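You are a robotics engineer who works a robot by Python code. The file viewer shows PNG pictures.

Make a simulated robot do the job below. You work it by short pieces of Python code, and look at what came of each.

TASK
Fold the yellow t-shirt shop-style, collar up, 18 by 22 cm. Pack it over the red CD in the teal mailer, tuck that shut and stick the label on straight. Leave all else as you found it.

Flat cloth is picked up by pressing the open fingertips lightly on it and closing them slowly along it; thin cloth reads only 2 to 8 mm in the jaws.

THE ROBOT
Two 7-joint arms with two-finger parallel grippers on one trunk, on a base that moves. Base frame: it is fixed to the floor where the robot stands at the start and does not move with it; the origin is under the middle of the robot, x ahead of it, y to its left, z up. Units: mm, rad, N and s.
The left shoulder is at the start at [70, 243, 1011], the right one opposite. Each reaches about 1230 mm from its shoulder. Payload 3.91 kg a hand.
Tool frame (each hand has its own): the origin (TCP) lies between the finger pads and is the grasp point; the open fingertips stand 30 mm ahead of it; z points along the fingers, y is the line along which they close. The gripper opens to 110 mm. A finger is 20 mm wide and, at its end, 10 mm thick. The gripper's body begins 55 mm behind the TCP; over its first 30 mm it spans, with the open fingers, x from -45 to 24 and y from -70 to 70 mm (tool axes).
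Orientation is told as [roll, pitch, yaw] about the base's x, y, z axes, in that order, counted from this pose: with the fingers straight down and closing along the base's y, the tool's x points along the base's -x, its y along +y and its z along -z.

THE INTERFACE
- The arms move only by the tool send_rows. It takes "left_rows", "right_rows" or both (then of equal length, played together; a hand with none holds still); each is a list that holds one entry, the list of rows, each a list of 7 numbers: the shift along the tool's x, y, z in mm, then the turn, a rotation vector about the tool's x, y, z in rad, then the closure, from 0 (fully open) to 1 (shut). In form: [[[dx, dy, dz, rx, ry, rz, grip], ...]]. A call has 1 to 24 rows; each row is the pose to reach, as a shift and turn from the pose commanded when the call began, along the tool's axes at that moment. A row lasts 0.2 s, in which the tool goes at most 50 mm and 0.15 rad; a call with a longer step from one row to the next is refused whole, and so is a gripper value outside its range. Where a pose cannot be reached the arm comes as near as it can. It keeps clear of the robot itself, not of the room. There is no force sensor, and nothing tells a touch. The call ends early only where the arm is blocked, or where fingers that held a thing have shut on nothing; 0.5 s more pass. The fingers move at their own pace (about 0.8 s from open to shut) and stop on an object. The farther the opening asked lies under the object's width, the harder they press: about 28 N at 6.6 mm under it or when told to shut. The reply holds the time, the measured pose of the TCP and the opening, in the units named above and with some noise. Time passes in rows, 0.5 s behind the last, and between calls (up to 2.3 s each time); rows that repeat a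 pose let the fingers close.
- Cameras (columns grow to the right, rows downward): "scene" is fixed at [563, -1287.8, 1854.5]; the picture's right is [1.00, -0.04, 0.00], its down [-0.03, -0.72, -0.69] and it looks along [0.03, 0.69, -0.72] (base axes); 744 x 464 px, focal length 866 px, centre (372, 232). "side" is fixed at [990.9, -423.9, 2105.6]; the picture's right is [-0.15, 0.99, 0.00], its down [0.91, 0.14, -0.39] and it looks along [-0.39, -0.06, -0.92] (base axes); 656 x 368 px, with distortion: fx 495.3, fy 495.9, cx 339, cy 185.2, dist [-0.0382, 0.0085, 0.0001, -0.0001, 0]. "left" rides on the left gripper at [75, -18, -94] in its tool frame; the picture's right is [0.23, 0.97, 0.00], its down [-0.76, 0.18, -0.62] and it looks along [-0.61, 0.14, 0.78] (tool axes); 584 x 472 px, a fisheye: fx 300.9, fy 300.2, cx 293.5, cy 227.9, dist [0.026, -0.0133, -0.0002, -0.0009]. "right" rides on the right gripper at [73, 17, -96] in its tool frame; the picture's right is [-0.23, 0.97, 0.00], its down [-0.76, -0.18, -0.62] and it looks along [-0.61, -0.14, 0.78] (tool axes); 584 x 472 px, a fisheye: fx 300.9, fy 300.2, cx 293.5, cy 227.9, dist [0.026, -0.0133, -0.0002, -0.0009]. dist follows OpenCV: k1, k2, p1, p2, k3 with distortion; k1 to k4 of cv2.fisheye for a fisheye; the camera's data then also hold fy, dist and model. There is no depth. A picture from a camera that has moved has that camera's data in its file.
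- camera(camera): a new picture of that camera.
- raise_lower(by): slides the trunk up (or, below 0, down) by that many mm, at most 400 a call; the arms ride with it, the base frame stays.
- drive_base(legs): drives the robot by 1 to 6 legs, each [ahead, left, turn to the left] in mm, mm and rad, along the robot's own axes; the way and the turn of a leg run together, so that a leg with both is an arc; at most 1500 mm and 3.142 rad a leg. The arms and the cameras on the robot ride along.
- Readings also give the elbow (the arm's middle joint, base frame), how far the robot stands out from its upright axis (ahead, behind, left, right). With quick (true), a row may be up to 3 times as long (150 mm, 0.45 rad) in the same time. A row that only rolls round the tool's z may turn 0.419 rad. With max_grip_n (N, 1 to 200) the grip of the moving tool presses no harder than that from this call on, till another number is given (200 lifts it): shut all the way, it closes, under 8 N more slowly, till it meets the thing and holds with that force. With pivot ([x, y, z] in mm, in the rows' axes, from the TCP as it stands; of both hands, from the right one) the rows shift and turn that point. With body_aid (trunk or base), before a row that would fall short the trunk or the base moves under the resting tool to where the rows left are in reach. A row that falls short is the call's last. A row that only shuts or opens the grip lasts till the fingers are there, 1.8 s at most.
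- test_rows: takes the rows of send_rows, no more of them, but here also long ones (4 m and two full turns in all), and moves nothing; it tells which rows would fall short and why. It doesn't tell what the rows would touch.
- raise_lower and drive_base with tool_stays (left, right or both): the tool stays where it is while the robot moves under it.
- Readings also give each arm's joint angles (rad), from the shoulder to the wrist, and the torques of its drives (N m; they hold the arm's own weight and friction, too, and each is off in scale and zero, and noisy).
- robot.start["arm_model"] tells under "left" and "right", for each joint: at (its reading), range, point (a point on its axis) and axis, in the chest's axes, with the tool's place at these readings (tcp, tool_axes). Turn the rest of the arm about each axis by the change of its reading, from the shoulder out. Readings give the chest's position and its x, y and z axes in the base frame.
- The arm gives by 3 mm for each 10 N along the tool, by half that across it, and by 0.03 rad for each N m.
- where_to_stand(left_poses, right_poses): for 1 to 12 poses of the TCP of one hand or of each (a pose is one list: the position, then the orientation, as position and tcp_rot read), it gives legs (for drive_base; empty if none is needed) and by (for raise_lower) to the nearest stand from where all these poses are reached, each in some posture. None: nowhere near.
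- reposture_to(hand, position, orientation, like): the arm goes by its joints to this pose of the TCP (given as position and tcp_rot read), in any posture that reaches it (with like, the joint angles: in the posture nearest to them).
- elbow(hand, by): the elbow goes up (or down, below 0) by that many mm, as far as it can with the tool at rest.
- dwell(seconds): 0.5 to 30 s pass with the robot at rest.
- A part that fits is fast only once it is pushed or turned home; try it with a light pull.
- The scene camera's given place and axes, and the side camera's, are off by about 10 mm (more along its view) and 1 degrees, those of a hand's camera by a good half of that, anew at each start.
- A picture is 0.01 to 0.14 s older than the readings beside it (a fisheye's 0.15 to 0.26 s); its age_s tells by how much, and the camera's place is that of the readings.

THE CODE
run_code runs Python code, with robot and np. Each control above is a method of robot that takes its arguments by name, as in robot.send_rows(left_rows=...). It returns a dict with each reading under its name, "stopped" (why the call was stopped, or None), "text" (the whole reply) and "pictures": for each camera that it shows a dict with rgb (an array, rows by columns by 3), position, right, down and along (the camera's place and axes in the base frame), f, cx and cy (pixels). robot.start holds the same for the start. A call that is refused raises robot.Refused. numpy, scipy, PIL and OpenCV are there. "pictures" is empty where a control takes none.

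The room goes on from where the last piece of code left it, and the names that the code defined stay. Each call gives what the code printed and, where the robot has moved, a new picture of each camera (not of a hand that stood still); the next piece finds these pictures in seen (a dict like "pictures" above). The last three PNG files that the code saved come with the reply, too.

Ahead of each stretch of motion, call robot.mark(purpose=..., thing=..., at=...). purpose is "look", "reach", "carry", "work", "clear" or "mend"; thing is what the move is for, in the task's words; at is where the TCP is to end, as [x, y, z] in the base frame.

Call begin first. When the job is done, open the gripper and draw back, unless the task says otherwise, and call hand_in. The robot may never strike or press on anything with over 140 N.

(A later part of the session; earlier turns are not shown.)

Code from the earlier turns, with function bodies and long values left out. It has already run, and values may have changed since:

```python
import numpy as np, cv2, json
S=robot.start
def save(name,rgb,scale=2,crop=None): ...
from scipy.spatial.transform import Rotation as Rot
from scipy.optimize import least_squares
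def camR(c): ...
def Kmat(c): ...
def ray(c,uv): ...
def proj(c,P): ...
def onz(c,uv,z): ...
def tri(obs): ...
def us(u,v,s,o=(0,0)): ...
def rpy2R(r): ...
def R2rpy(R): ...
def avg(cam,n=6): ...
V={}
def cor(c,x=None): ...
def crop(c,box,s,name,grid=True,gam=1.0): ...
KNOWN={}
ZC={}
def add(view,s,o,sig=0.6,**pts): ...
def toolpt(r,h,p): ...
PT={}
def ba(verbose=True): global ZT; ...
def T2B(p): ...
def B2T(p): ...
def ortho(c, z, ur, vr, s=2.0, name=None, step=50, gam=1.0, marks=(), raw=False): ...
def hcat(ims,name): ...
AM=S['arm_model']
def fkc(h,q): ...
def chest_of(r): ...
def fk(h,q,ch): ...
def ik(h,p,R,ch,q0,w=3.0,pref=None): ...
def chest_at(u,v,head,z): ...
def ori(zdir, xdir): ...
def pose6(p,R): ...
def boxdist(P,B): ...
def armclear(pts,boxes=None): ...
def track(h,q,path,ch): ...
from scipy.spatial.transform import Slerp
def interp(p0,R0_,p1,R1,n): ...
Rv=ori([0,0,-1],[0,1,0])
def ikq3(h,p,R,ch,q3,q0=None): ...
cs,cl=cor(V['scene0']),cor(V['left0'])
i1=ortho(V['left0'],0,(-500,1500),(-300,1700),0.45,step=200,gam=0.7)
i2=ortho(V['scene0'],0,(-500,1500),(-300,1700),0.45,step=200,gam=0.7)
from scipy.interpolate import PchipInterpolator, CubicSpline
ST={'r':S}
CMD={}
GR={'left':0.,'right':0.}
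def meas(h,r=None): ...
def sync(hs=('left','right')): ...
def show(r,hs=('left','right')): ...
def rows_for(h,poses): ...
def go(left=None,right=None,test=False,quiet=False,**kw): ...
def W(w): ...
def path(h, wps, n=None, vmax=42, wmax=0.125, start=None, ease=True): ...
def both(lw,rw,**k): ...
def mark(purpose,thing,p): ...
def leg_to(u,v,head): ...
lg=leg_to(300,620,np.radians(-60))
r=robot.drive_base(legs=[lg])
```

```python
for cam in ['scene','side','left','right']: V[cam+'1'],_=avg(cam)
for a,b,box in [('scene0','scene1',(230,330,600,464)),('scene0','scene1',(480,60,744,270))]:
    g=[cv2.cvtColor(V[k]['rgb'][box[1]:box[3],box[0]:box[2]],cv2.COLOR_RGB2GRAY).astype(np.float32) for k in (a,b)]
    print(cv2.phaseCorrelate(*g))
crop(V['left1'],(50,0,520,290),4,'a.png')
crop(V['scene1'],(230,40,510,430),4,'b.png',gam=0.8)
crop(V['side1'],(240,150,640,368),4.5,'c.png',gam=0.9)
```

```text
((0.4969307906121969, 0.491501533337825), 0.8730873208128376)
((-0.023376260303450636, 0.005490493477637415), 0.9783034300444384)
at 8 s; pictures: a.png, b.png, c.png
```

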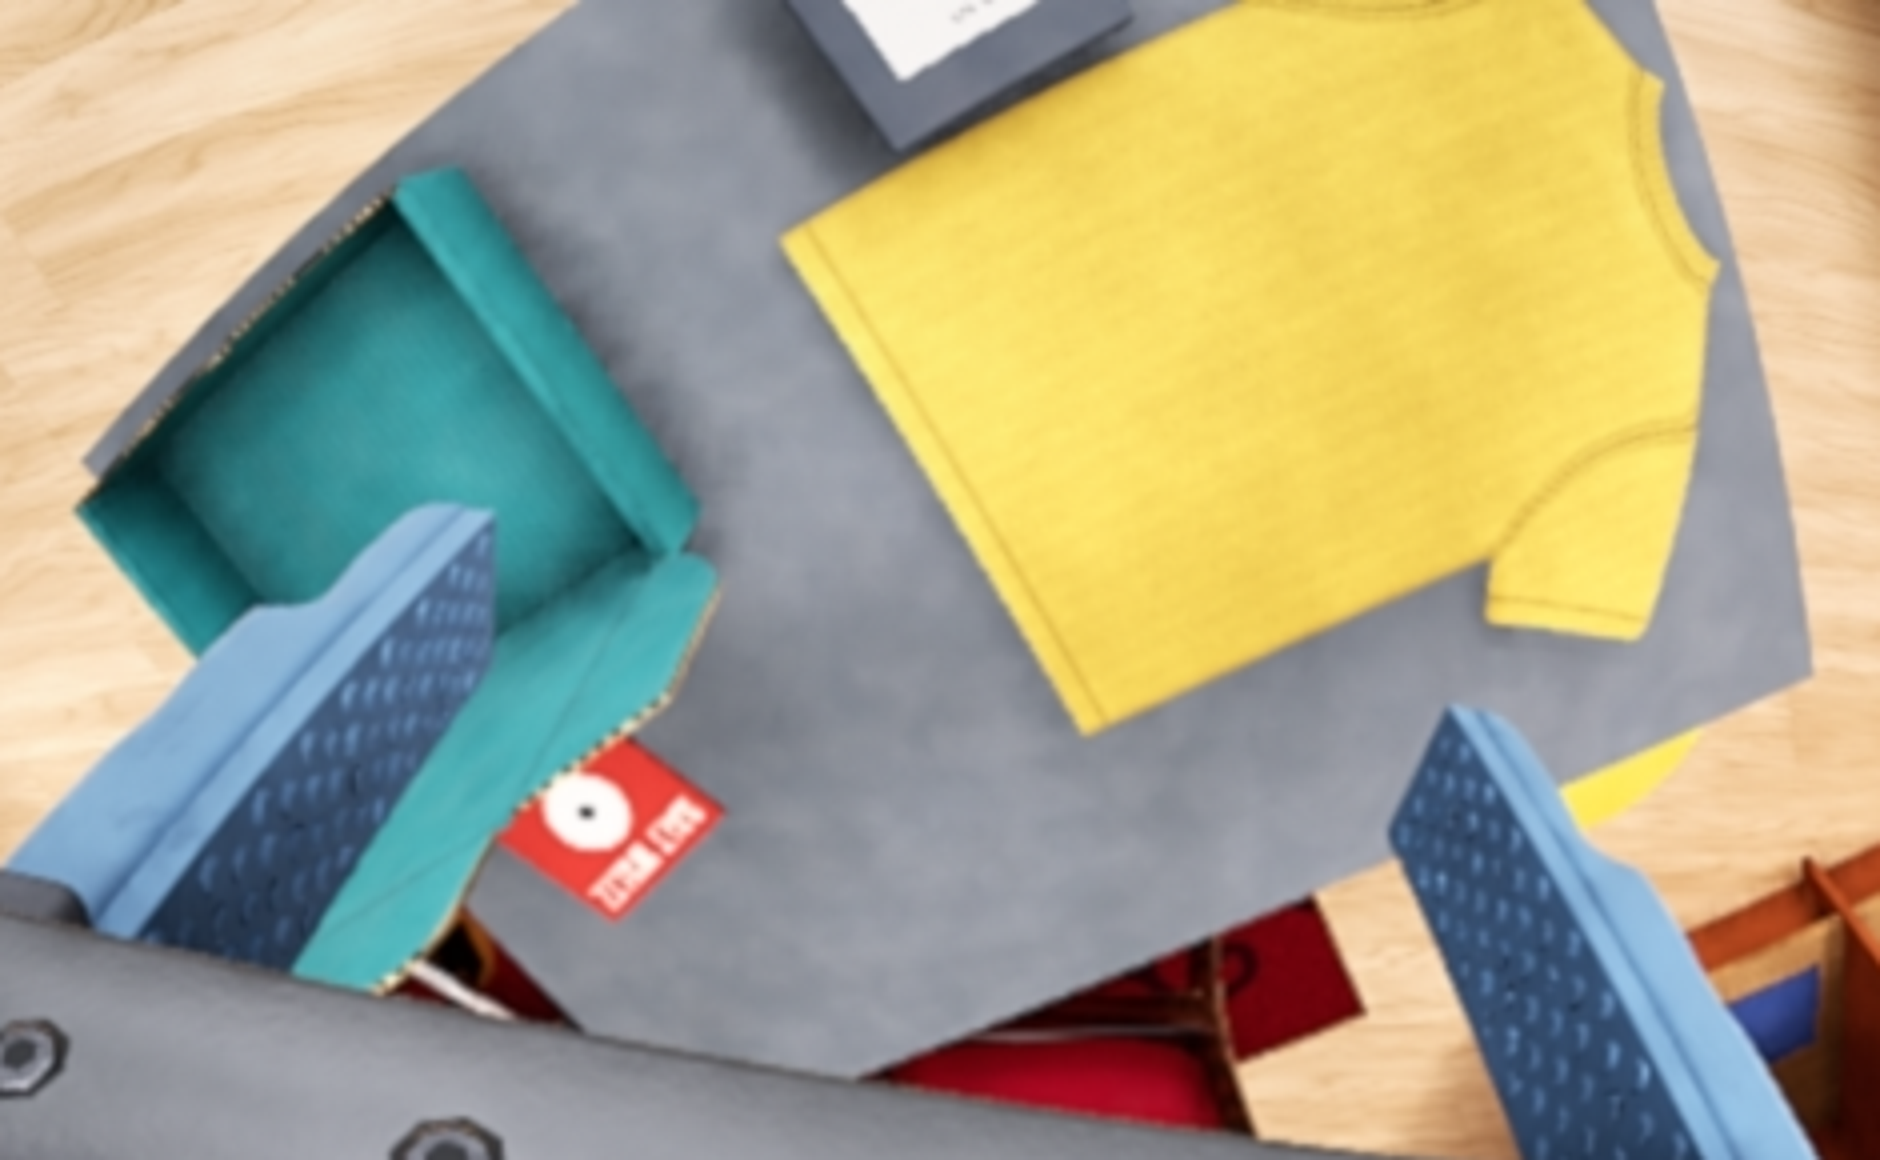

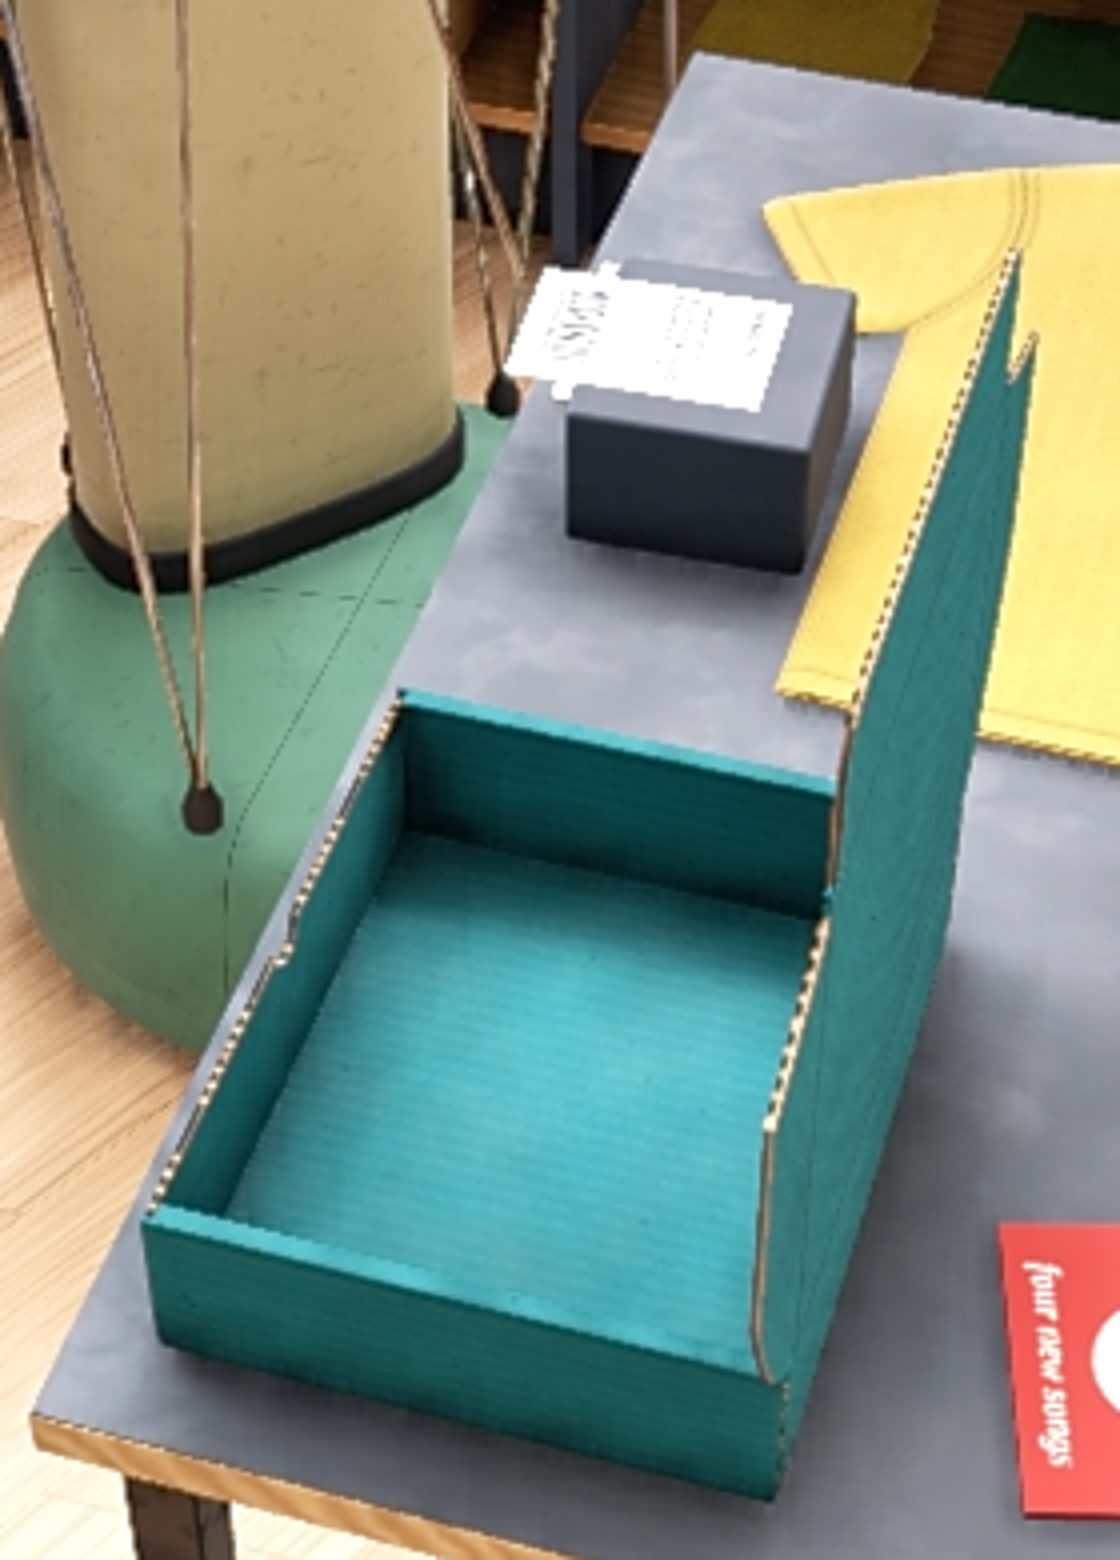

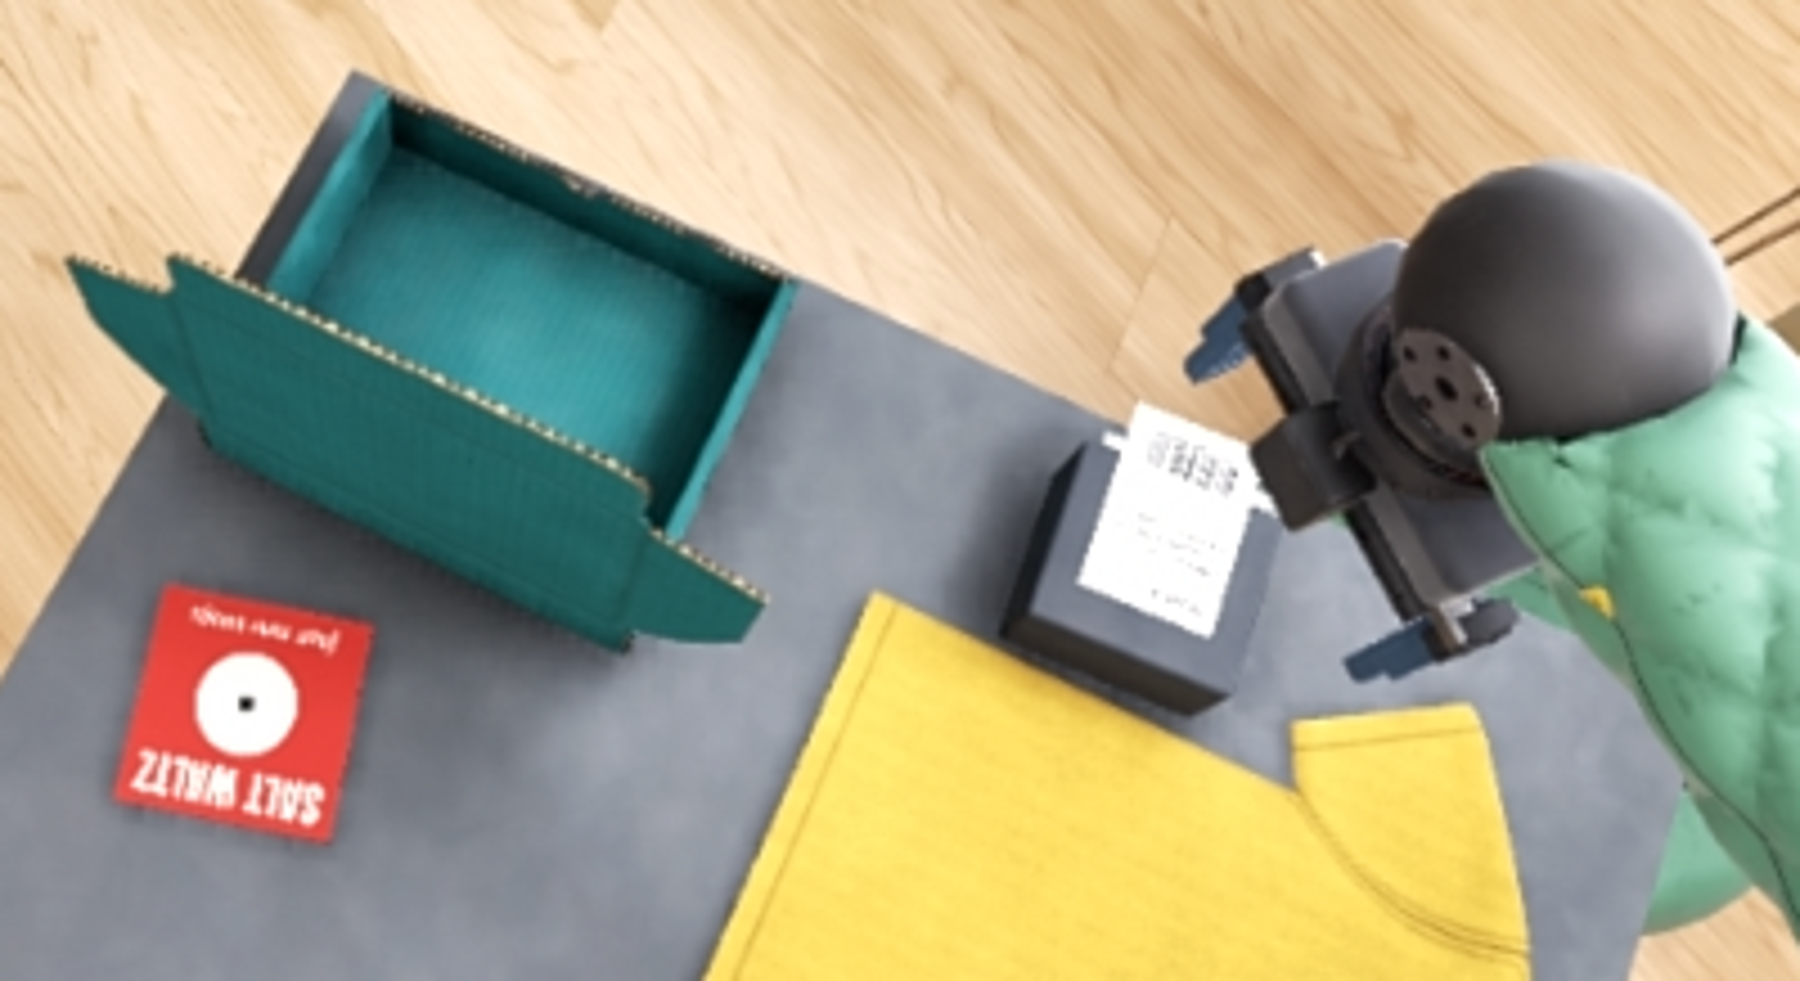

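```python
add('left1',4,(50,0),hemN=(780,240),hemF=(1087,737),pitF=(1493,552),slvFin=(1486,621),slvFout=(1639,640),colF=(1720,265),colN=(1664,84),tabFL=(1813,674),tabNR=(82,462),cdc=(587,812),cd2=(726,810),cd3=(616,920),labFR=(902,81),boxNR=(77,511),boxNL=(397,184),boxBL=(699,508))
add('scene1',4,(230,40),labNR=(503,372),labNL=(541,268),labFR=(760,410),labFL=(791,303),blkNR=(567,412),blkNRb=(567,537),blkFRb=(801,574),boxNRb=(162,1340),boxHR=(786,1384))
add('side1',4.5,(240,150),labNR=(1139,402),labFR=(1077,583),labFL=(1211,638),blkNR=(1088,441),blkFRb=(1001,633),blkFLb=(1190,715))
add('left0',4,(100,0),labNL=(1203,40))
for k in ['blkNRb','blkFRb','blkFLb','boxNRb']: ZC[k]=(0,.7)
r1=ST['r']
KNOWN['l1c']=toolpt(r1,'left',(0,60,30)); KNOWN['l1a']=toolpt(r1,'left',(0,-60,30))
add('side1',4.5,(240,150),1.2,l1c=(1350,671),l1a=(1188,372))
ba(False)
for n in PT:
    if n not in KNOWN: print(n,B2T(PT[n]))
```

```text
ZT 798.0 +- 2.2
scene [-4.2  9.8 18.1] [0.82, -0.19, -0.5]
side [13.  -3.8  0.9] [-0.26, -0.41, 0.22]
left [ 2.8  9.2 13.2] [0.03, -0.5, 0.07]
right [-6.9  3.7  4.5] [-0.12, -0.09, 0.03]
res side0 blkFR [ 0.6 -2.1]
res side0 boxNR [ 1.7 -0.1]
res left0 leftd [-1.3  2.4]
res right0 rightd [-0.5  1.6]
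res right0 righta [-0.4 -2.8]
res right0 rightb [0.8 2.8]
res side0 boxBR [1.8 0.9]
res scene1 labNL [2.  0.1]
res side1 l1c [ 1.7 -2. ]
res side1 l1a [ 2.3 -1.6]
blkFL [699.7 201.8 870.6]
blkFR [705.3  86.5 871.2]
boxBL [ 812.3 -107.6  798.1]
boxBR [ 812.  -381.4  798.2]
boxNL [ 586.1 -108.1  872.8]
boxNR [ 586.7 -383.   873.7]
cd1 [ 863.9 -245.   803.3]
cd2 [ 983.7 -209.7  802. ]
cd3 [1017.2 -329.7  802.4]
cd4 [ 897.7 -364.5  803.3]
cdc [ 936.9 -288.4  803.1]
colF [933.1 457.5 801.8]
colN [826.9 458.2 801.2]
earL [ 812.3  -51.2 1063.8]
earR [ 811.2 -431.3 1064.2]
hemF [1045.2    9.1  802.1]
hemN [714.3   9.8 801.7]
labFL [674.7 180.6 874.6]
labFR [679.2 104.2 873.9]
pitF [1045.5  271.   800.9]
pitN [712.7 269.6 802.1]
slvFin [1083.1  254.4  802.8]
slvFout [1139.4  345.5  802.1]
slvNin [677.2 254.6 802. ]
slvNout [620.9 346.4 801.1]
tabFL [1227.5  472.2  798. ]
tabNL [551.7 471.9 798. ]
tabNR [ 551.5 -423.4  797.8]
tuckL [ 811.  -122.1 1150.7]
tuckR [ 811.7 -357.7 1158.9]
blkFLb [698.3 201.9 798. ]
blkFRb [705.   87.5 798.2]
blkNR [598.5  81.3 871.2]
blkNRb [598.3  82.2 798. ]
boxNRb [ 584. -380.  798.]
labNL [561.8 174.1 873.7]
labNR [563.6  99.5 871.3]
at 8 s; pictures: none, as the robot has not moved
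```

```python
def sim(h,poses,r=None,boxes=None):
    r=r or ST['r']; ch=chest_of(r); q=np.array(r[h+'_joint angles']); cl=[];er=[]
    for p,R,g in poses:
        q,e=ik(h,T2B(p),R,ch,q,w=1.0); pts=fk(h,q,ch)[2]; cl.append(armclear(pts,boxes)); er.append(e)
    print('sim',h,'clr %.0f'%min(cl),'err %.0f'%max(er),np.round(q,2).tolist(),B2T(pts[3]).round()); return q
pl=path('left',[([1080,320,1020],Rv,W(50)),([1102,335,890],Rv,W(44))])
print(len(pl)); sim('left',pl); print(go(left=pl,test=True))
mark('reach','yellow t-shirt',[1102,335,828])
r=go(left=pl)
```

```text
18
sim left clr 370 err 0 [1.38, 0.92, -1.72, 1.68, 1.42, -1.29, -0.04] [1044.  810. 1226.]
every row is in reach
left p [1103.3  337.   890.5] d [1.3 2.  0.5] da 0.3 w 43.0 q [1.37, 0.93, -1.7, 1.7, 1.41, -1.3, -0.04] elb [1042.  822. 1225.] clr 437 tq [34.79, 4.25, 23.31, 0.13, 0.05, -0.09, 0.19]
t 13.1
at 13 s; pictures: scene, right, left, side
```

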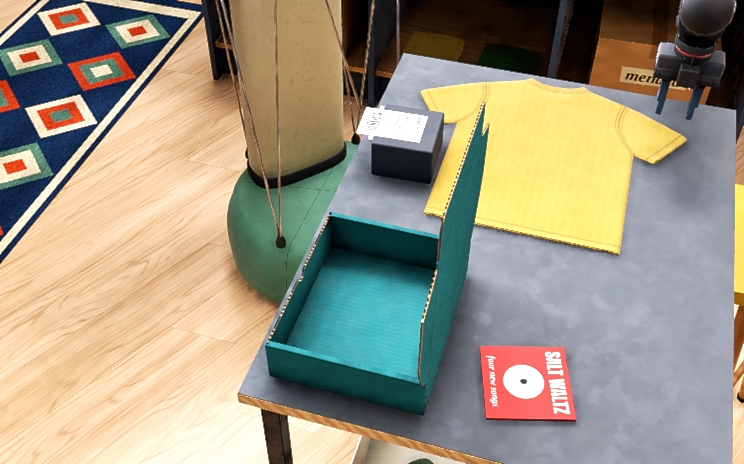

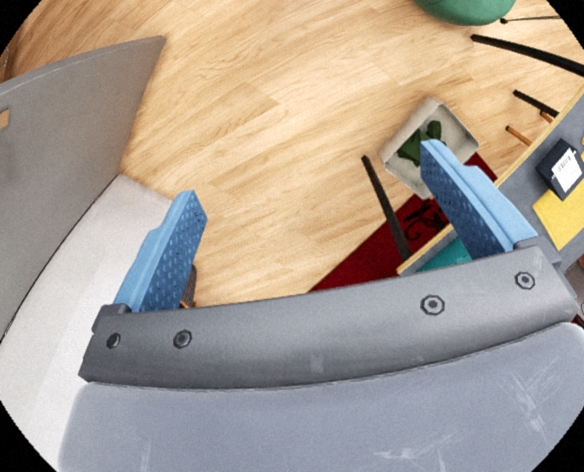

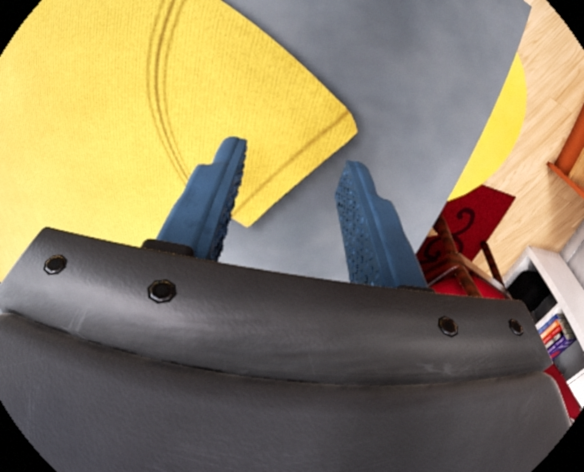

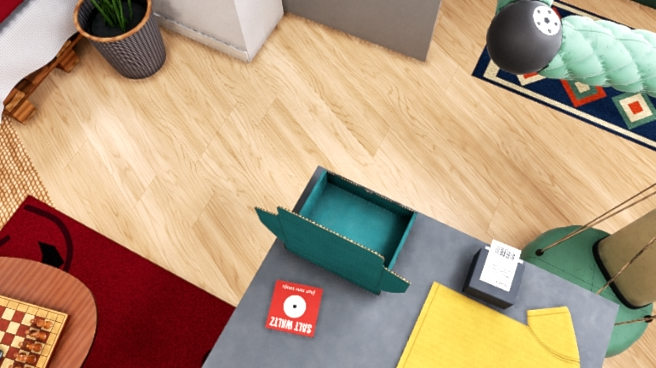

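```python
V['left2'],rr=avg('left'); V['scene2'],_=avg('scene'); print(rr.keys())
ch=chest_of(ST['r']); q0=np.array(ST['r']['right_joint angles'])
for tgt in [(660,130,1050),(600,150,1150)]:
  for q3 in [-0.6,-1.1]:
    q1,e=ikq3('right',tgt,Rv,ch,q3); print(tgt,np.round(q1,2).tolist(),e)
    for t in np.linspace(0,1,7):
        p,R,pts=fk('right',q0+(q1-q0)*t,ch); print('   ',B2T(p).round(),B2T(pts[3]).round(),B2T(R[:,2]).round(1))
crop(V['left2'],(130,0,560,290),4,'a.png',gam=1.3)
crop(V['scene2'],(620,20,744,180),8,'b.png')
```

```text
dict_keys(['stopped', 'text', 'taken', 'pictures'])
(660, 130, 1050) [0.84, 0.65, -0.86, 2.21, 1.21, -2.01, 2.1] 13.215039559351565
    [ -40. -115. 1299.] [ 456.  -53. 1472.] [ 0. -0. -1.]
    [ -72. -158. 1460.] [ 442.  -84. 1395.] [-0.3 -0.5 -0.8]
    [  32. -181. 1645.] [ 422. -103. 1316.] [-0.4 -0.9 -0.3]
    [ 279. -176. 1726.] [ 394. -112. 1236.] [ 0.  -1.   0.1]
    [ 558. -128. 1610.] [ 357. -109. 1158.] [ 0.5 -0.9 -0.1]
    [ 710.  -23. 1333.] [ 308.  -97. 1084.] [ 0.6 -0.5 -0.7]
    [ 658.  127. 1048.] [ 246.  -75. 1020.] [ 0.  0. -1.]
(660, 130, 1050) [1.04, 0.73, -1.1, 2.2, 1.31, -1.87, 2.18] 0.0003620281025584993
    [ -40. -115. 1299.] [ 456.  -53. 1472.] [ 0. -0. -1.]
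    [ -84. -148. 1488.] [ 434.  -84. 1413.] [-0.4 -0.6 -0.7]
    [  23. -148. 1704.] [ 410. -106. 1351.] [-0.4 -0.9 -0.1]
    [ 292. -122. 1800.] [ 382. -120. 1288.] [ 0.  -1.   0.3]
    [ 591.  -73. 1669.] [ 347. -127. 1223.] [ 0.6 -0.8  0.1]
    [ 739.   11. 1360.] [ 302. -125. 1159.] [ 0.6 -0.5 -0.6]
    [ 660.  130. 1050.] [ 246. -115. 1102.] [ 0. -0. -1.]
(600, 150, 1150) [1.04, 0.75, -0.87, 2.35, 1.5, -2.01, 2.28] 13.920040486884208
    [ -40. -115. 1299.] [ 456.  -53. 1472.] [ 0. -0. -1.]
    [ -86. -147. 1466.] [ 432.  -86. 1411.] [-0.3 -0.6 -0.7]
    [   0. -144. 1671.] [ 404. -110. 1348.] [-0.4 -0.9 -0.1]
    [ 238. -110. 1776.] [ 371. -124. 1285.] [ 0.1 -1.   0.3]
    [ 514.  -51. 1676.] [ 333. -131. 1223.] [ 0.6 -0.8  0.1]
    [ 657.   37. 1412.] [ 286. -129. 1164.] [ 0.7 -0.4 -0.6]
    [ 597.  147. 1149.] [ 230. -120. 1111.] [ 0.  0. -1.]
(600, 150, 1150) [1.23, 0.81, -1.1, 2.34, 1.55, -1.89, 2.31] 0.0004654380853068333
    [ -40. -115. 1299.] [ 456.  -53. 1472.] [ 0. -0. -1.]
    [ -97. -137. 1491.] [ 425.  -85. 1428.] [-0.3 -0.6 -0.7]
    [  -8. -110. 1721.] [ 393. -110. 1381.] [-0.4 -0.9 -0. ]
    [ 247.  -55. 1835.] [ 360. -128. 1333.] [ 0.1 -0.9  0.4]
    [ 538.    2. 1722.] [ 322. -139. 1283.] [ 0.7 -0.7  0.2]
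    [ 679.   67. 1431.] [ 278. -144. 1233.] [ 0.7 -0.4 -0.6]
    [ 600.  150. 1150.] [ 224. -143. 1186.] [ 0. -0. -1.]
at 13 s; pictures: a.png, b.png
```

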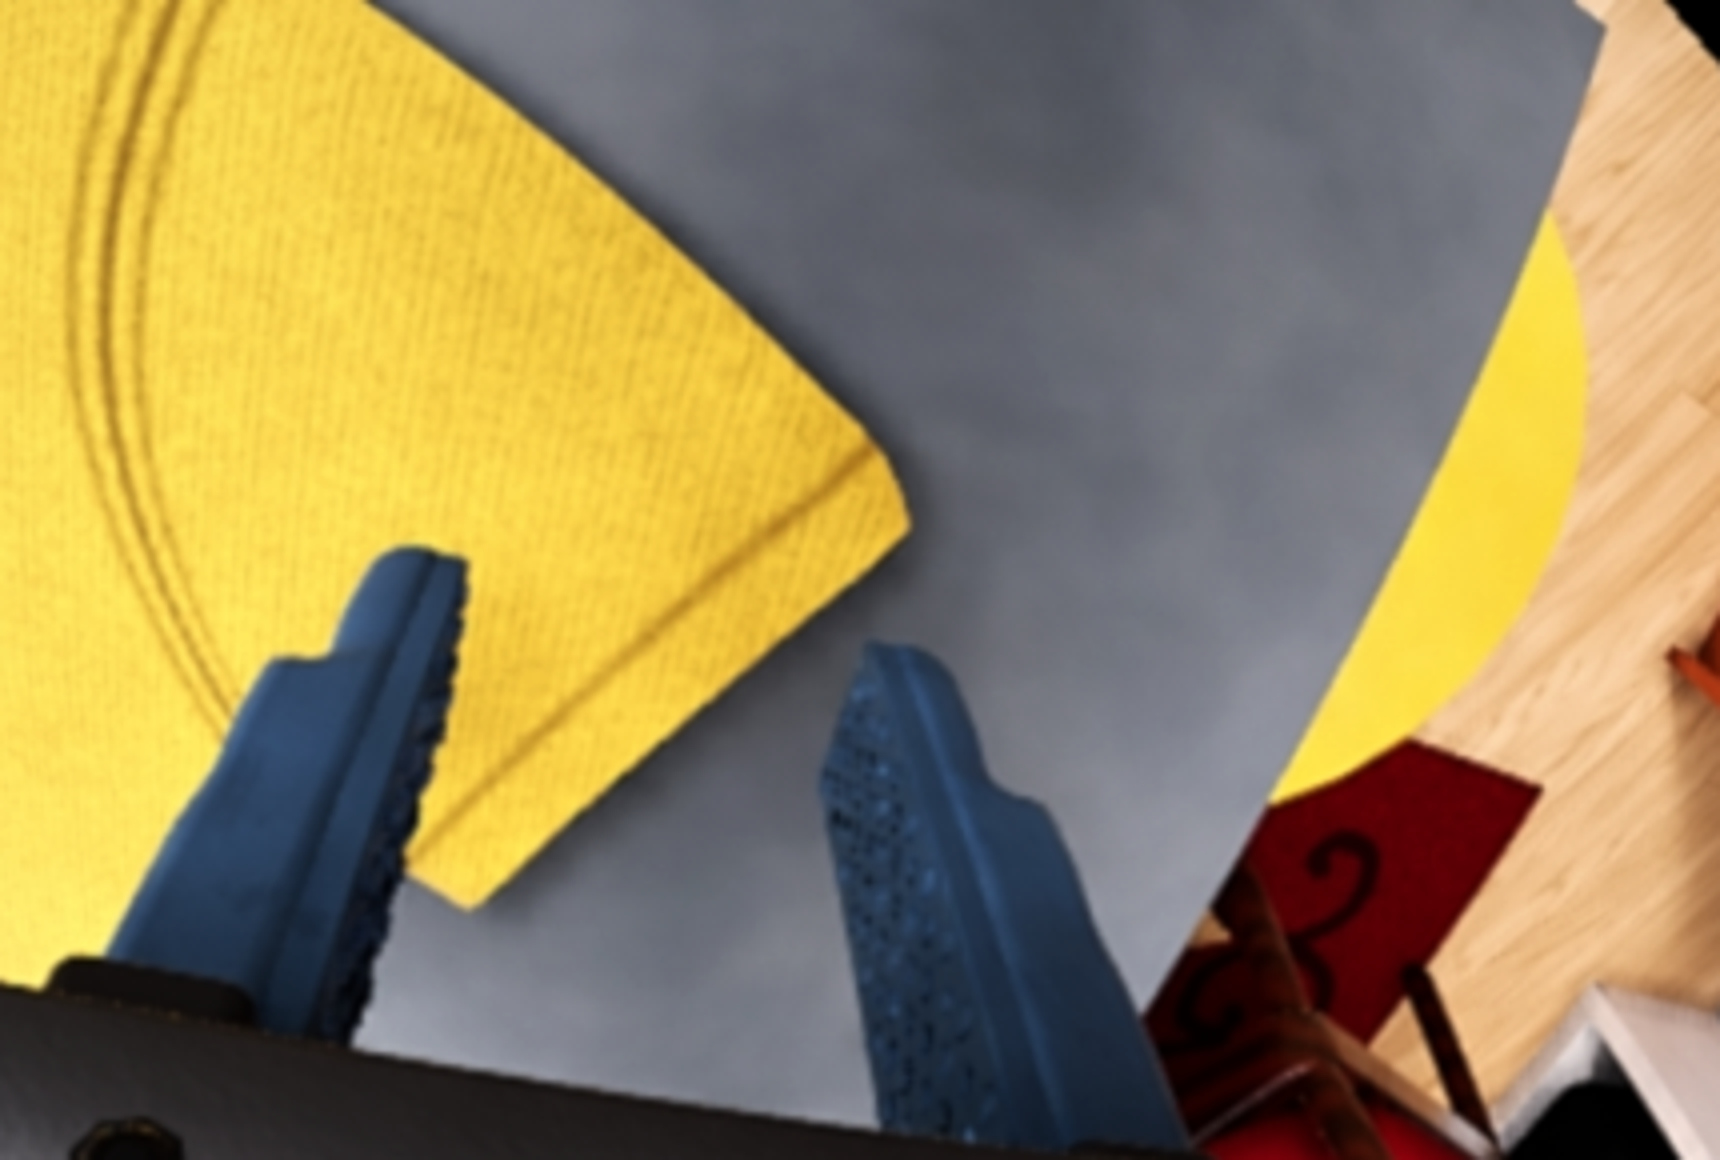

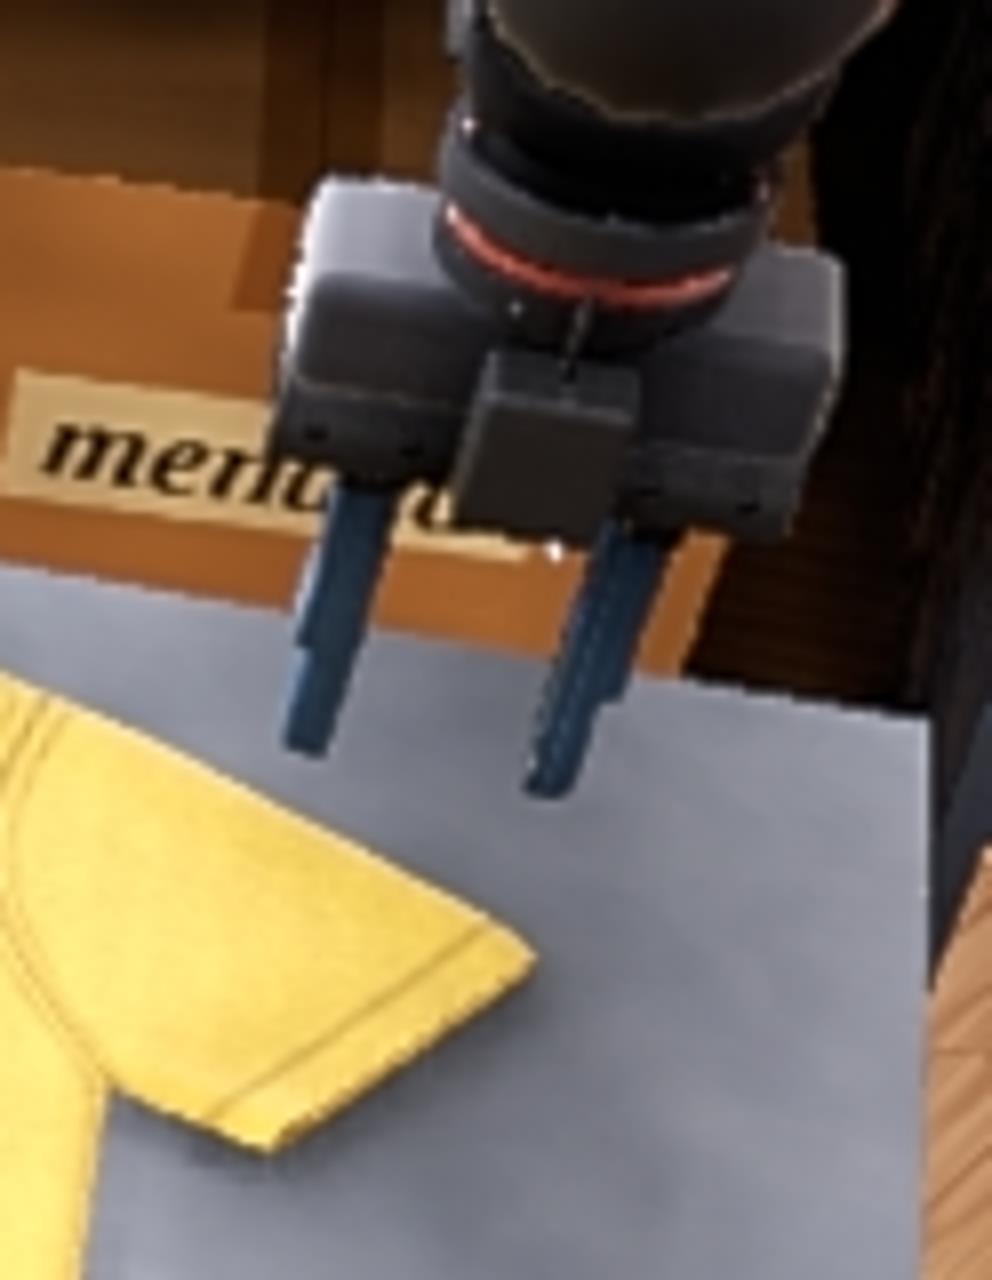

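```python
add('left2',4,(130,0),slvFout=(911,524),slvFin=(470,911),tabFL=(1604,28))
r2=ST['r']; KNOWN['l2a']=toolpt(r2,'left',(-10,-26.5,30)); KNOWN['l2b']=toolpt(r2,'left',(-10,26.5,30))
add('scene2',8,(620,20),0.8,l2a=(305,755),l2b=(546,798))
ba(False)
tgt=(670,150,1060); q1,e=ikq3('right',tgt,Rv,ch,-1.1); print(q1.round(2).tolist(),e)
mark('reach','yellow t-shirt',[1022,45,828])
try:
    r=robot.reposture_to(hand='right',position=[float(x) for x in T2B(tgt)],orientation=[float(x) for x in R2rpy(Rv)],like=[float(x) for x in q1])
    CMD['right']=(np.array(tgt,float),Rv); show(r); print(r['text'])
except robot.Refused as ex: print('refused',ex)
```

```text
ZT 798.9 +- 1.3
scene [-12.1   9.1  11.3] [0.78, 0.09, -0.29]
side [11.8 -6.2 -4. ] [-0.24, -0.37, 0.55]
left [ 2.6  9.  12. ] [-0.21, -0.73, 0.35]
right [-6.9  3.7  4.5] [-0.12, -0.09, 0.03]
res side0 blkFR [ 0.7 -2.2]
res side0 boxNR [ 1.8 -0. ]
res left0 lefta [ 2.8 -0.3]
res left0 leftb [2.7 1.5]
res left0 leftc [-0.1 -1.3]
res right0 rightd [-0.5  1.6]
res right0 righta [-0.4 -2.8]
res right0 rightb [0.8 2.8]
res side0 boxBR [1.7 0.9]
res scene1 labNL [2.  0.1]
res side1 l1c [ 1.6 -2.2]
res side1 l1a [ 2.1 -1.2]
[1.06, 0.68, -1.1, 2.2, 1.32, -1.9, 2.22] 0.0003856440867161333
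refused it found no way there; nothing moved
at 13 s; pictures: scene, side
```

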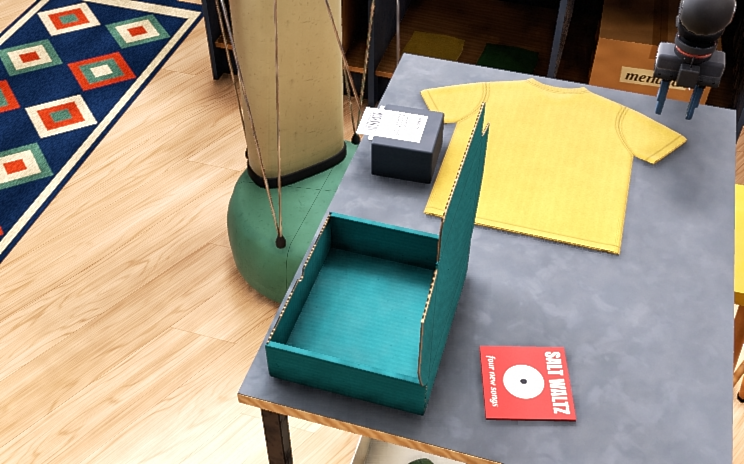

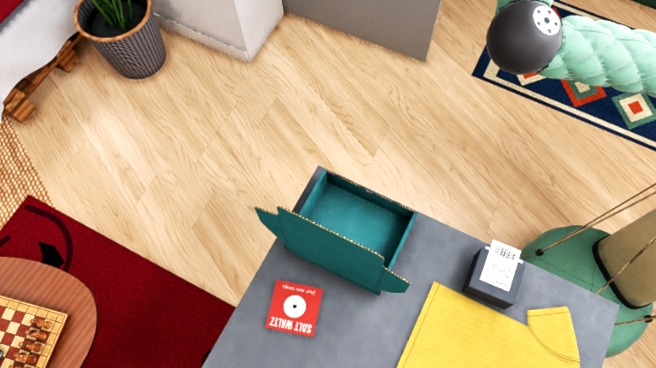

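```python
from scipy.optimize import minimize
ch=chest_of(ST['r']); q0=np.array(ST['r']['right_joint angles']); lo,hi=np.array(AM['right']['range']).T
def dev(q1,n=9):
    P=np.array([B2T(fk('right',q0+(q1-q0)*t,ch)[0]) for t in np.linspace(0,1,n)])
    a,b=P[0],P[-1]; d=(b-a); s=np.clip((P-a)@d/(d@d),0,1)
    return np.linalg.norm(P-a-s[:,None]*d,axis=1),P
res=[]
for q3max in [-0.1,-0.4,-0.7]:
  for seed in range(3):
    rng=np.random.default_rng(seed)
    def f(q):
        d,P=dev(q,7); p,R,pts=fk('right',q,ch)
        return np.concatenate([(P[-1]-[700,150,1080])/100,Rot.from_matrix(R@Rv.T).as_rotvec()*1.5,np.maximum(0,d-175)/5,[max(0,q[2]-q3max)*50],np.maximum(0,min(P[0,2],P[-1,2])-35-P[:,2])/5])
    s=least_squares(f,np.clip(np.array([0.6,0.3,q3max,1.6,0.2,-1.4,1.0])+rng.normal(0,.4,7),lo+.06,hi-.06),bounds=(lo+.05,hi-.05),max_nfev=60)
    d,P=dev(s.x); p,R,pts=fk('right',s.x,ch); print(q3max,round(s.cost,2),s.x.round(2).tolist(),P[-1].round(),'dev %.0f'%d.max(),B2T(R[:,2]).round(2).tolist(),B2T(R[:,0]).round(2).tolist(),B2T(pts[3]).round()); res.append(s.x)
```

```text
-0.1 2.25 [0.28, -0.35, -0.1, 2.46, -1.0, -1.96, 0.16] [ 553.   57. 1119.] dev 176 [-0.01, -0.68, -0.73] [-0.0, 0.73, -0.68] [446. 409. 823.]
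-0.1 2.25 [0.28, -0.35, -0.1, 2.46, -1.0, -1.96, 0.16] [ 553.   57. 1119.] dev 176 [-0.01, -0.68, -0.73] [-0.0, 0.73, -0.68] [446. 409. 823.]
-0.1 2.25 [0.28, -0.35, -0.1, 2.46, -1.0, -1.96, 0.16] [ 553.   57. 1119.] dev 176 [-0.01, -0.68, -0.73] [-0.0, 0.73, -0.68] [446. 409. 823.]
-0.4 4.14 [0.32, -0.35, -0.39, 2.46, -1.75, -1.96, -0.22] [ 511.  143. 1210.] dev 178 [-0.44, -0.75, -0.48] [-0.22, 0.62, -0.76] [464. 406. 834.]
-0.4 4.14 [0.32, -0.35, -0.39, 2.46, -1.75, -1.96, -0.22] [ 511.  143. 1210.] dev 178 [-0.44, -0.75, -0.48] [-0.22, 0.62, -0.76] [464. 406. 834.]
-0.4 4.14 [0.32, -0.35, -0.39, 2.46, -1.75, -1.96, -0.22] [ 511.  143. 1210.] dev 178 [-0.44, -0.75, -0.48] [-0.22, 0.62, -0.76] [464. 406. 834.]
-0.7 12.99 [0.66, -0.35, -0.68, 2.46, -2.3, -1.87, -0.83] [ 472.  263. 1379.] dev 186 [-0.63, -0.76, -0.19] [-0.4, 0.52, -0.76] [572. 320. 922.]
-0.7 12.99 [0.66, -0.35, -0.68, 2.46, -2.3, -1.87, -0.83] [ 472.  263. 1379.] dev 186 [-0.63, -0.76, -0.19] [-0.4, 0.52, -0.76] [572. 320. 922.]
-0.7 12.99 [0.66, -0.35, -0.68, 2.46, -2.3, -1.87, -0.83] [ 472.  263. 1379.] dev 186 [-0.63, -0.76, -0.19] [-0.4, 0.52, -0.76] [572. 320. 922.]
at 13 s; pictures: none, as the robot has not moved
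```

```python
cands=[]
for tp in [(250,-250,1050),(350,-200,1080),(450,-100,1100),(200,-300,1000)]:
  for q3max in [0.0,-0.4]:
    def f(q):
        d,P=dev(q,7); p,R,pts=fk('right',q,ch)
        return np.concatenate([(P[-1]-tp)/80,Rot.from_matrix(R@Rv.T).as_rotvec()*0.6,np.maximum(0,d-180)/5,[max(0,q[2]-q3max)*50],np.maximum(0,min(P[0,2],P[-1,2])-35-P[:,2])/5])
    l2=lo+.25;h2=hi-.25
    s=least_squares(f,np.clip(np.array([0.6,0.5,q3max,1.6,-0.2,-1.4,-1.0]),l2+.01,h2-.01),bounds=(l2,h2),max_nfev=40)
    d,P=dev(s.x); p,R,pts=fk('right',s.x,ch); print(tp,q3max,round(s.cost,2),s.x.round(2).tolist(),P[-1].round(),'dev %.0f'%d.max(),B2T(R[:,2]).round(2).tolist(),B2T(R[:,0]).round(2).tolist(),B2T(pts[3]).round()); cands.append(s.x)
sync(['right'])
for via in [[(300,-150,1000),(650,130,980)],[(100,-350,950),(450,-100,950),(700,130,980)],[(400,0,1200)]]:
    wp=[(v,None,0) for v in via]+[((1022,45,900),Rv,0)]
    pl=[];p,R=CMD['right'];sl=Slerp([0,1],Rot.from_matrix([R,Rv]));pts=np.array([p]+[w[0] for w in wp],float);s=np.linspace(0,1,len(pts))
    for t in np.linspace(0,1,25)[1:]: pl.append((PchipInterpolator(s,pts)(t),sl(t).as_matrix(),0))
    print(via,go(right=pl,test=True)); sim('right',pl)
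```

```text
(250, -250, 1050) 0.0 1.18 [-0.16, 0.65, 0.0, 2.13, -1.36, -1.76, 0.45] [ 269. -177. 1055.] dev 178 [-0.62, -0.69, 0.37] [-0.68, 0.23, -0.69] [-54. 163. 871.]
(250, -250, 1050) -0.4 21.89 [0.24, -0.13, -0.37, 2.26, -2.26, -1.76, -0.52] [ 498.  124. 1213.] dev 190 [-0.84, -0.51, 0.18] [-0.52, 0.67, -0.53] [367. 340. 790.]
(350, -200, 1080) 0.0 0.57 [0.09, 0.4, 0.0, 2.2, -1.23, -1.76, 0.21] [ 355. -165. 1089.] dev 181 [-0.64, -0.77, 0.02] [-0.5, 0.4, -0.77] [109. 176. 807.]
(350, -200, 1080) -0.4 15.22 [0.31, -0.15, -0.37, 2.26, -2.24, -1.76, -0.57] [ 507.  122. 1241.] dev 189 [-0.84, -0.53, 0.13] [-0.51, 0.67, -0.54] [399. 323. 805.]
(450, -100, 1100) 0.0 0.27 [0.24, 0.02, 0.0, 2.26, -1.19, -1.76, 0.1] [ 459. -100. 1096.] dev 176 [-0.48, -0.8, -0.34] [-0.29, 0.52, -0.8] [302. 266. 784.]
(450, -100, 1100) -0.4 8.78 [0.34, -0.15, -0.38, 2.26, -2.27, -1.76, -0.63] [ 506.  127. 1254.] dev 188 [-0.85, -0.51, 0.14] [-0.5, 0.7, -0.51] [408. 315. 809.]
(200, -300, 1000) 0.0 2.17 [-0.33, 0.76, 0.01, 2.07, -1.42, -1.76, 0.71] [ 223. -178. 1012.] dev 177 [-0.52, -0.68, 0.51] [-0.75, 0.07, -0.66] [-128.  170.  918.]
(200, -300, 1000) -0.4 28.34 [0.1, -0.05, -0.36, 2.26, -2.25, -1.76, -0.38] [ 474.  119. 1156.] dev 194 [-0.81, -0.51, 0.28] [-0.57, 0.63, -0.53] [283. 355. 767.]
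[(300, -150, 1000), (650, 130, 980)] right hand would fall short: row 12, 13, 14, 15, 16, 17, 18, 19, 20, 21, 22, 23, 24 (row 12: the arm would meet the robot's body; short by 48.0 mm and 0.017 rad; another posture of the arm reaches the last pose; with body_aid the robot looks for a place from which the rows are in reach)
sim right clr -39 err 247 [1.47, -0.4, 2.57, 0.31, -2.55, -1.38, 1.07] [ 690.  195. 1216.]
[(100, -350, 950), (450, -100, 950), (700, 130, 980)] right hand would fall short: row 13, 14, 15, 16, 17, 18, 19, 20, 21, 22, 23, 24 (row 13: the arm would meet the robot's body; short by 27.0 mm and 0.017 rad; another posture of the arm reaches the last pose; with body_aid the robot looks for a place from which the rows are in reach)
sim right clr 1 err 250 [1.47, -0.4, 2.57, 0.31, -2.55, -1.38, 1.07] [ 690.  195. 1216.]
[(400, 0, 1200)] right hand would fall short: row 12, 13, 14, 15, 16, 17, 18, 19, 20, 21, 22, 23, 24 (row 12: the arm would meet the robot's body; short by 28.0 mm and 0.017 rad; another posture of the arm reaches the last pose; with body_aid the robot looks for a place from which the rows are in reach)
sim right clr 84 err 177 [0.76, -0.4, 0.02, 1.11, -0.31, -1.89, 1.01] [606. 294. 966.]
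at 13 s; pictures: scene, side
```

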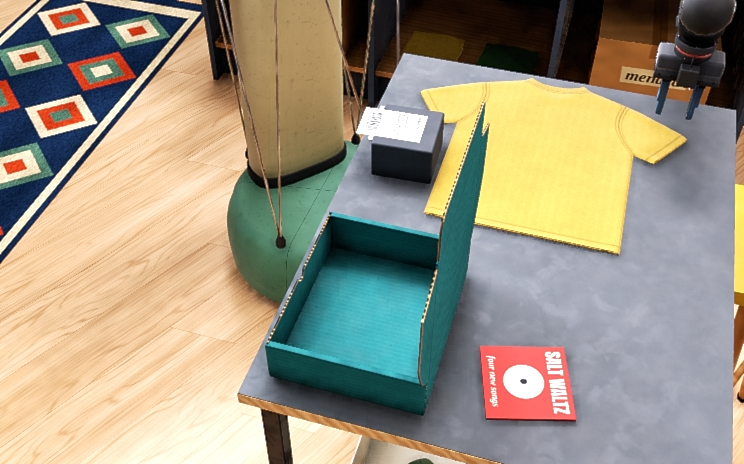

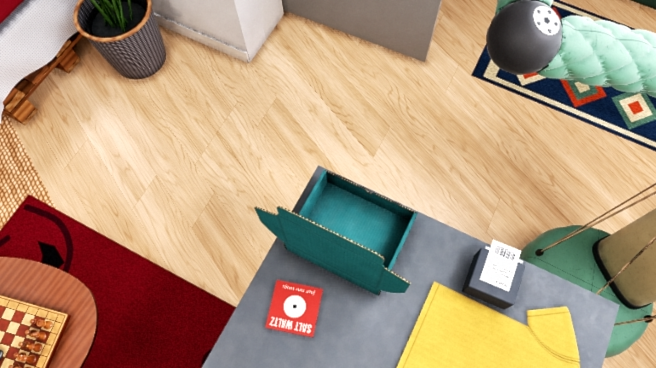

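```python
def ikfree(h,p,R,ch,qs): 
    return ik(h,T2B(p),R,ch,np.array(qs,float),w=0.5)
def tilt(R,axis,deg): return Rot.from_rotvec(T2B(axis)/np.linalg.norm(axis)*np.radians(deg)).as_matrix()@R
opts=[]
for tgt,Rr in [((600,50,990),ori([0.35,-0.3,-1],[0,1,0])),((500,-80,960),ori([0.3,-0.4,-1],[0,1,0])),((400,-200,930),ori([0.1,-0.3,-1],[-0.5,1,0])),((250,-280,900),ori([0,-0.3,-1],[-0.5,1,0]))]:
    for q3 in [-0.4,0.0]:
        q1,e=ikq3('right',tgt,Rr,ch,q3,np.array([0.3,0.4,q3,1.8,0.1,-1.5,0.8])); d,P=dev(q1)
        print(tgt,q1.round(2).tolist(),'e %.0f dev %.0f'%(e,d.max()),B2T(fk('right',q1,ch)[2][3]).round()); opts.append((tgt,Rr,q1))
done=False
for tgt,Rr,q1 in opts:
    try:
        r=robot.reposture_to(hand='right',position=[float(x) for x in T2B(tgt)],orientation=[float(x) for x in R2rpy(Rr)],like=[float(x) for x in q1])
        CMD['right']=(np.array(tgt,float),Rr); show(r); print(r['text']); done=True; break
    except robot.Refused as ex: print('refused',tgt,ex)
```

```text
(600, 50, 990) [0.31, 0.56, -0.4, 2.35, 0.5, -1.94, 1.6] e 0 dev 394 [136.  63. 868.]
(600, 50, 990) [0.17, -0.33, 0.1, 2.35, -0.31, -2.01, 0.56] e 9 dev 226 [396. 428. 801.]
(500, -80, 960) [0.24, 1.03, -0.4, 2.28, 0.7, -1.56, 1.67] e 0 dev 439 [ -41.  -21. 1027.]
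(500, -80, 960) [0.09, 0.52, 0.0, 2.28, 0.42, -1.86, 1.19] e 0 dev 307 [ 69. 132. 837.]
(400, -200, 930) [0.19, 1.28, -0.4, 2.07, 0.95, -1.4, 0.99] e 0 dev 469 [-106.  -40. 1143.]
(400, -200, 930) [0.03, 0.92, 0.0, 2.07, 0.75, -1.7, 0.72] e 0 dev 354 [-64.  35. 974.]
(250, -280, 900) [-0.11, 1.66, -0.4, 1.93, 1.13, -0.98, 0.91] e 0 dev 493 [-144.  -40. 1329.]
(250, -280, 900) [-0.45, 1.57, 0.0, 1.91, 1.1, -1.09, 0.87] e 14 dev 421 [-148.  -38. 1285.]
left p [1103.4  337.1  890.2] d [1.4 2.1 0.2] da 0.4 w 43.0 q [1.38, 0.93, -1.7, 1.7, 1.41, -1.29, -0.04] elb [1042.  821. 1227.] clr 437 tq [36.0, 4.44, 22.62, -0.35, 0.08, -0.03, 0.12]
right p [599.7  50.2 989.5] d [-0.3  0.2 -0.5] da 0.3 w 109.9 q [0.57, 0.86, -0.75, 2.37, 0.71, -1.73, 1.93] elb [  89.  -56. 1001.] clr 285 tq [21.06, 15.34, 18.99, 4.48, -0.69, 0.12, 0.27]
t 24.3
clock: 24.3
left_position: [1153.5, -25.4, 890.2]
left_tcp_rot: [-0.004, 0.0, -1.894]
left_gripper_width: 43.0
left_joint angles: [1.375, 0.93, -1.705, 1.7, 1.408, -1.293, -0.04]
left_joint torques: [36.0, 4.44, 22.62, -0.35, 0.08, -0.03, 0.12]
left_elbow: [1247.0, 453.0, 1227.0]
right_position: [585.3, -140.1, 989.5]
right_tcp_rot: [0.346, -0.26, -1.978]
right_gripper_width: 109.9
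right_joint angles: [0.569, 0.859, -0.752, 2.367, 0.709, -1.733, 1.93]
right_joint torques: [21.06, 15.34, 18.99, 4.48, -0.69, 0.12, 0.27]
right_elbow: [67.0, -81.0, 1001.0]
trunk travel left (down, up): [-745.0, 195.0]
robot x, y, heading: [474.0, 489.3, -1.05]
stands out: [850.0, 270.0, 740.0, 730.0]
chest position: [479.2, 479.9, 1299.7]
chest axes: [[0.4963, -0.8681, -0.0083], [0.8682, 0.4963, -0.0005], [0.0046, -0.007, 1.0]]
at 24 s; pictures: scene, right, side
```

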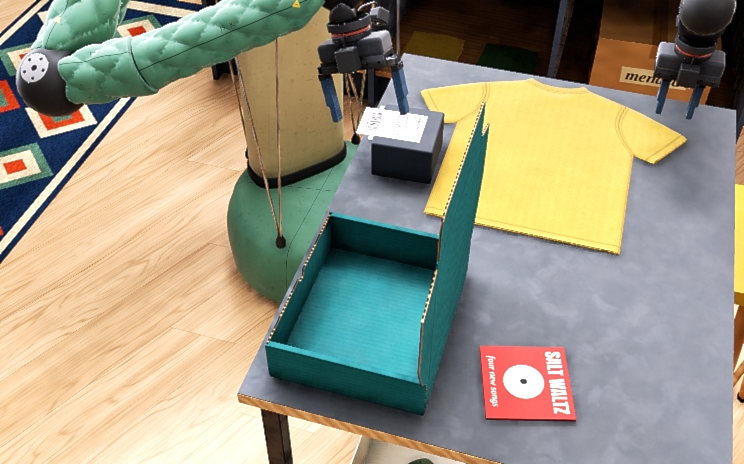

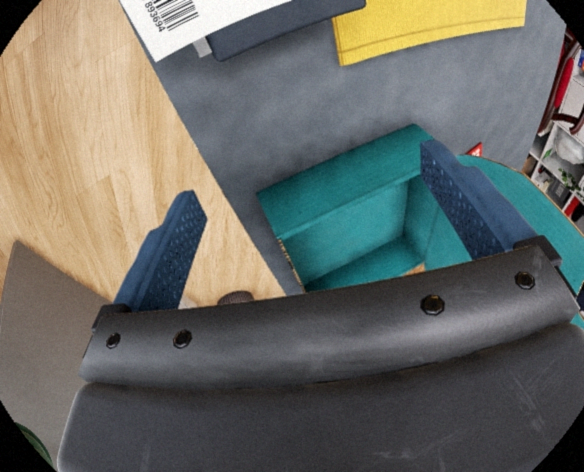

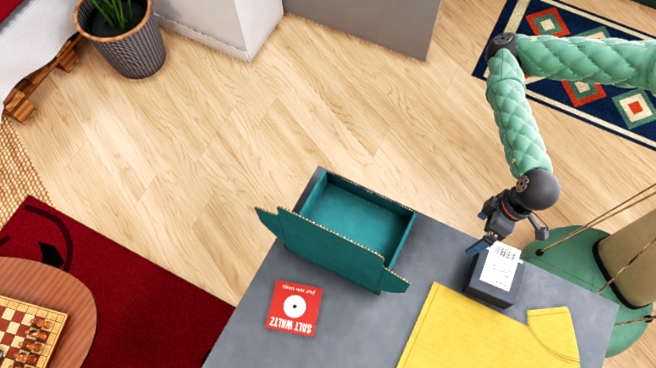

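```python
V['right3'],_=avg('right'); r3=ST['r']
crop(V['right3'],(110,0,584,310),4,'a.png',gam=0.8)
pr=path('right',[([800,95,950],Rv,W(60)),([1000,65,905],Rv,W(40)),([1022,45,875],Rv,W(38))])
print(len(pr)); sim('right',pr); print(go(right=pr,test=True))
```

```text
12
sim right clr 49 err 0 [1.0, 0.09, -0.97, 1.08, 0.82, -1.7, 1.6] [ 523.   59. 1027.]
every row is in reach
at 24 s; pictures: scene, side, a.png
```

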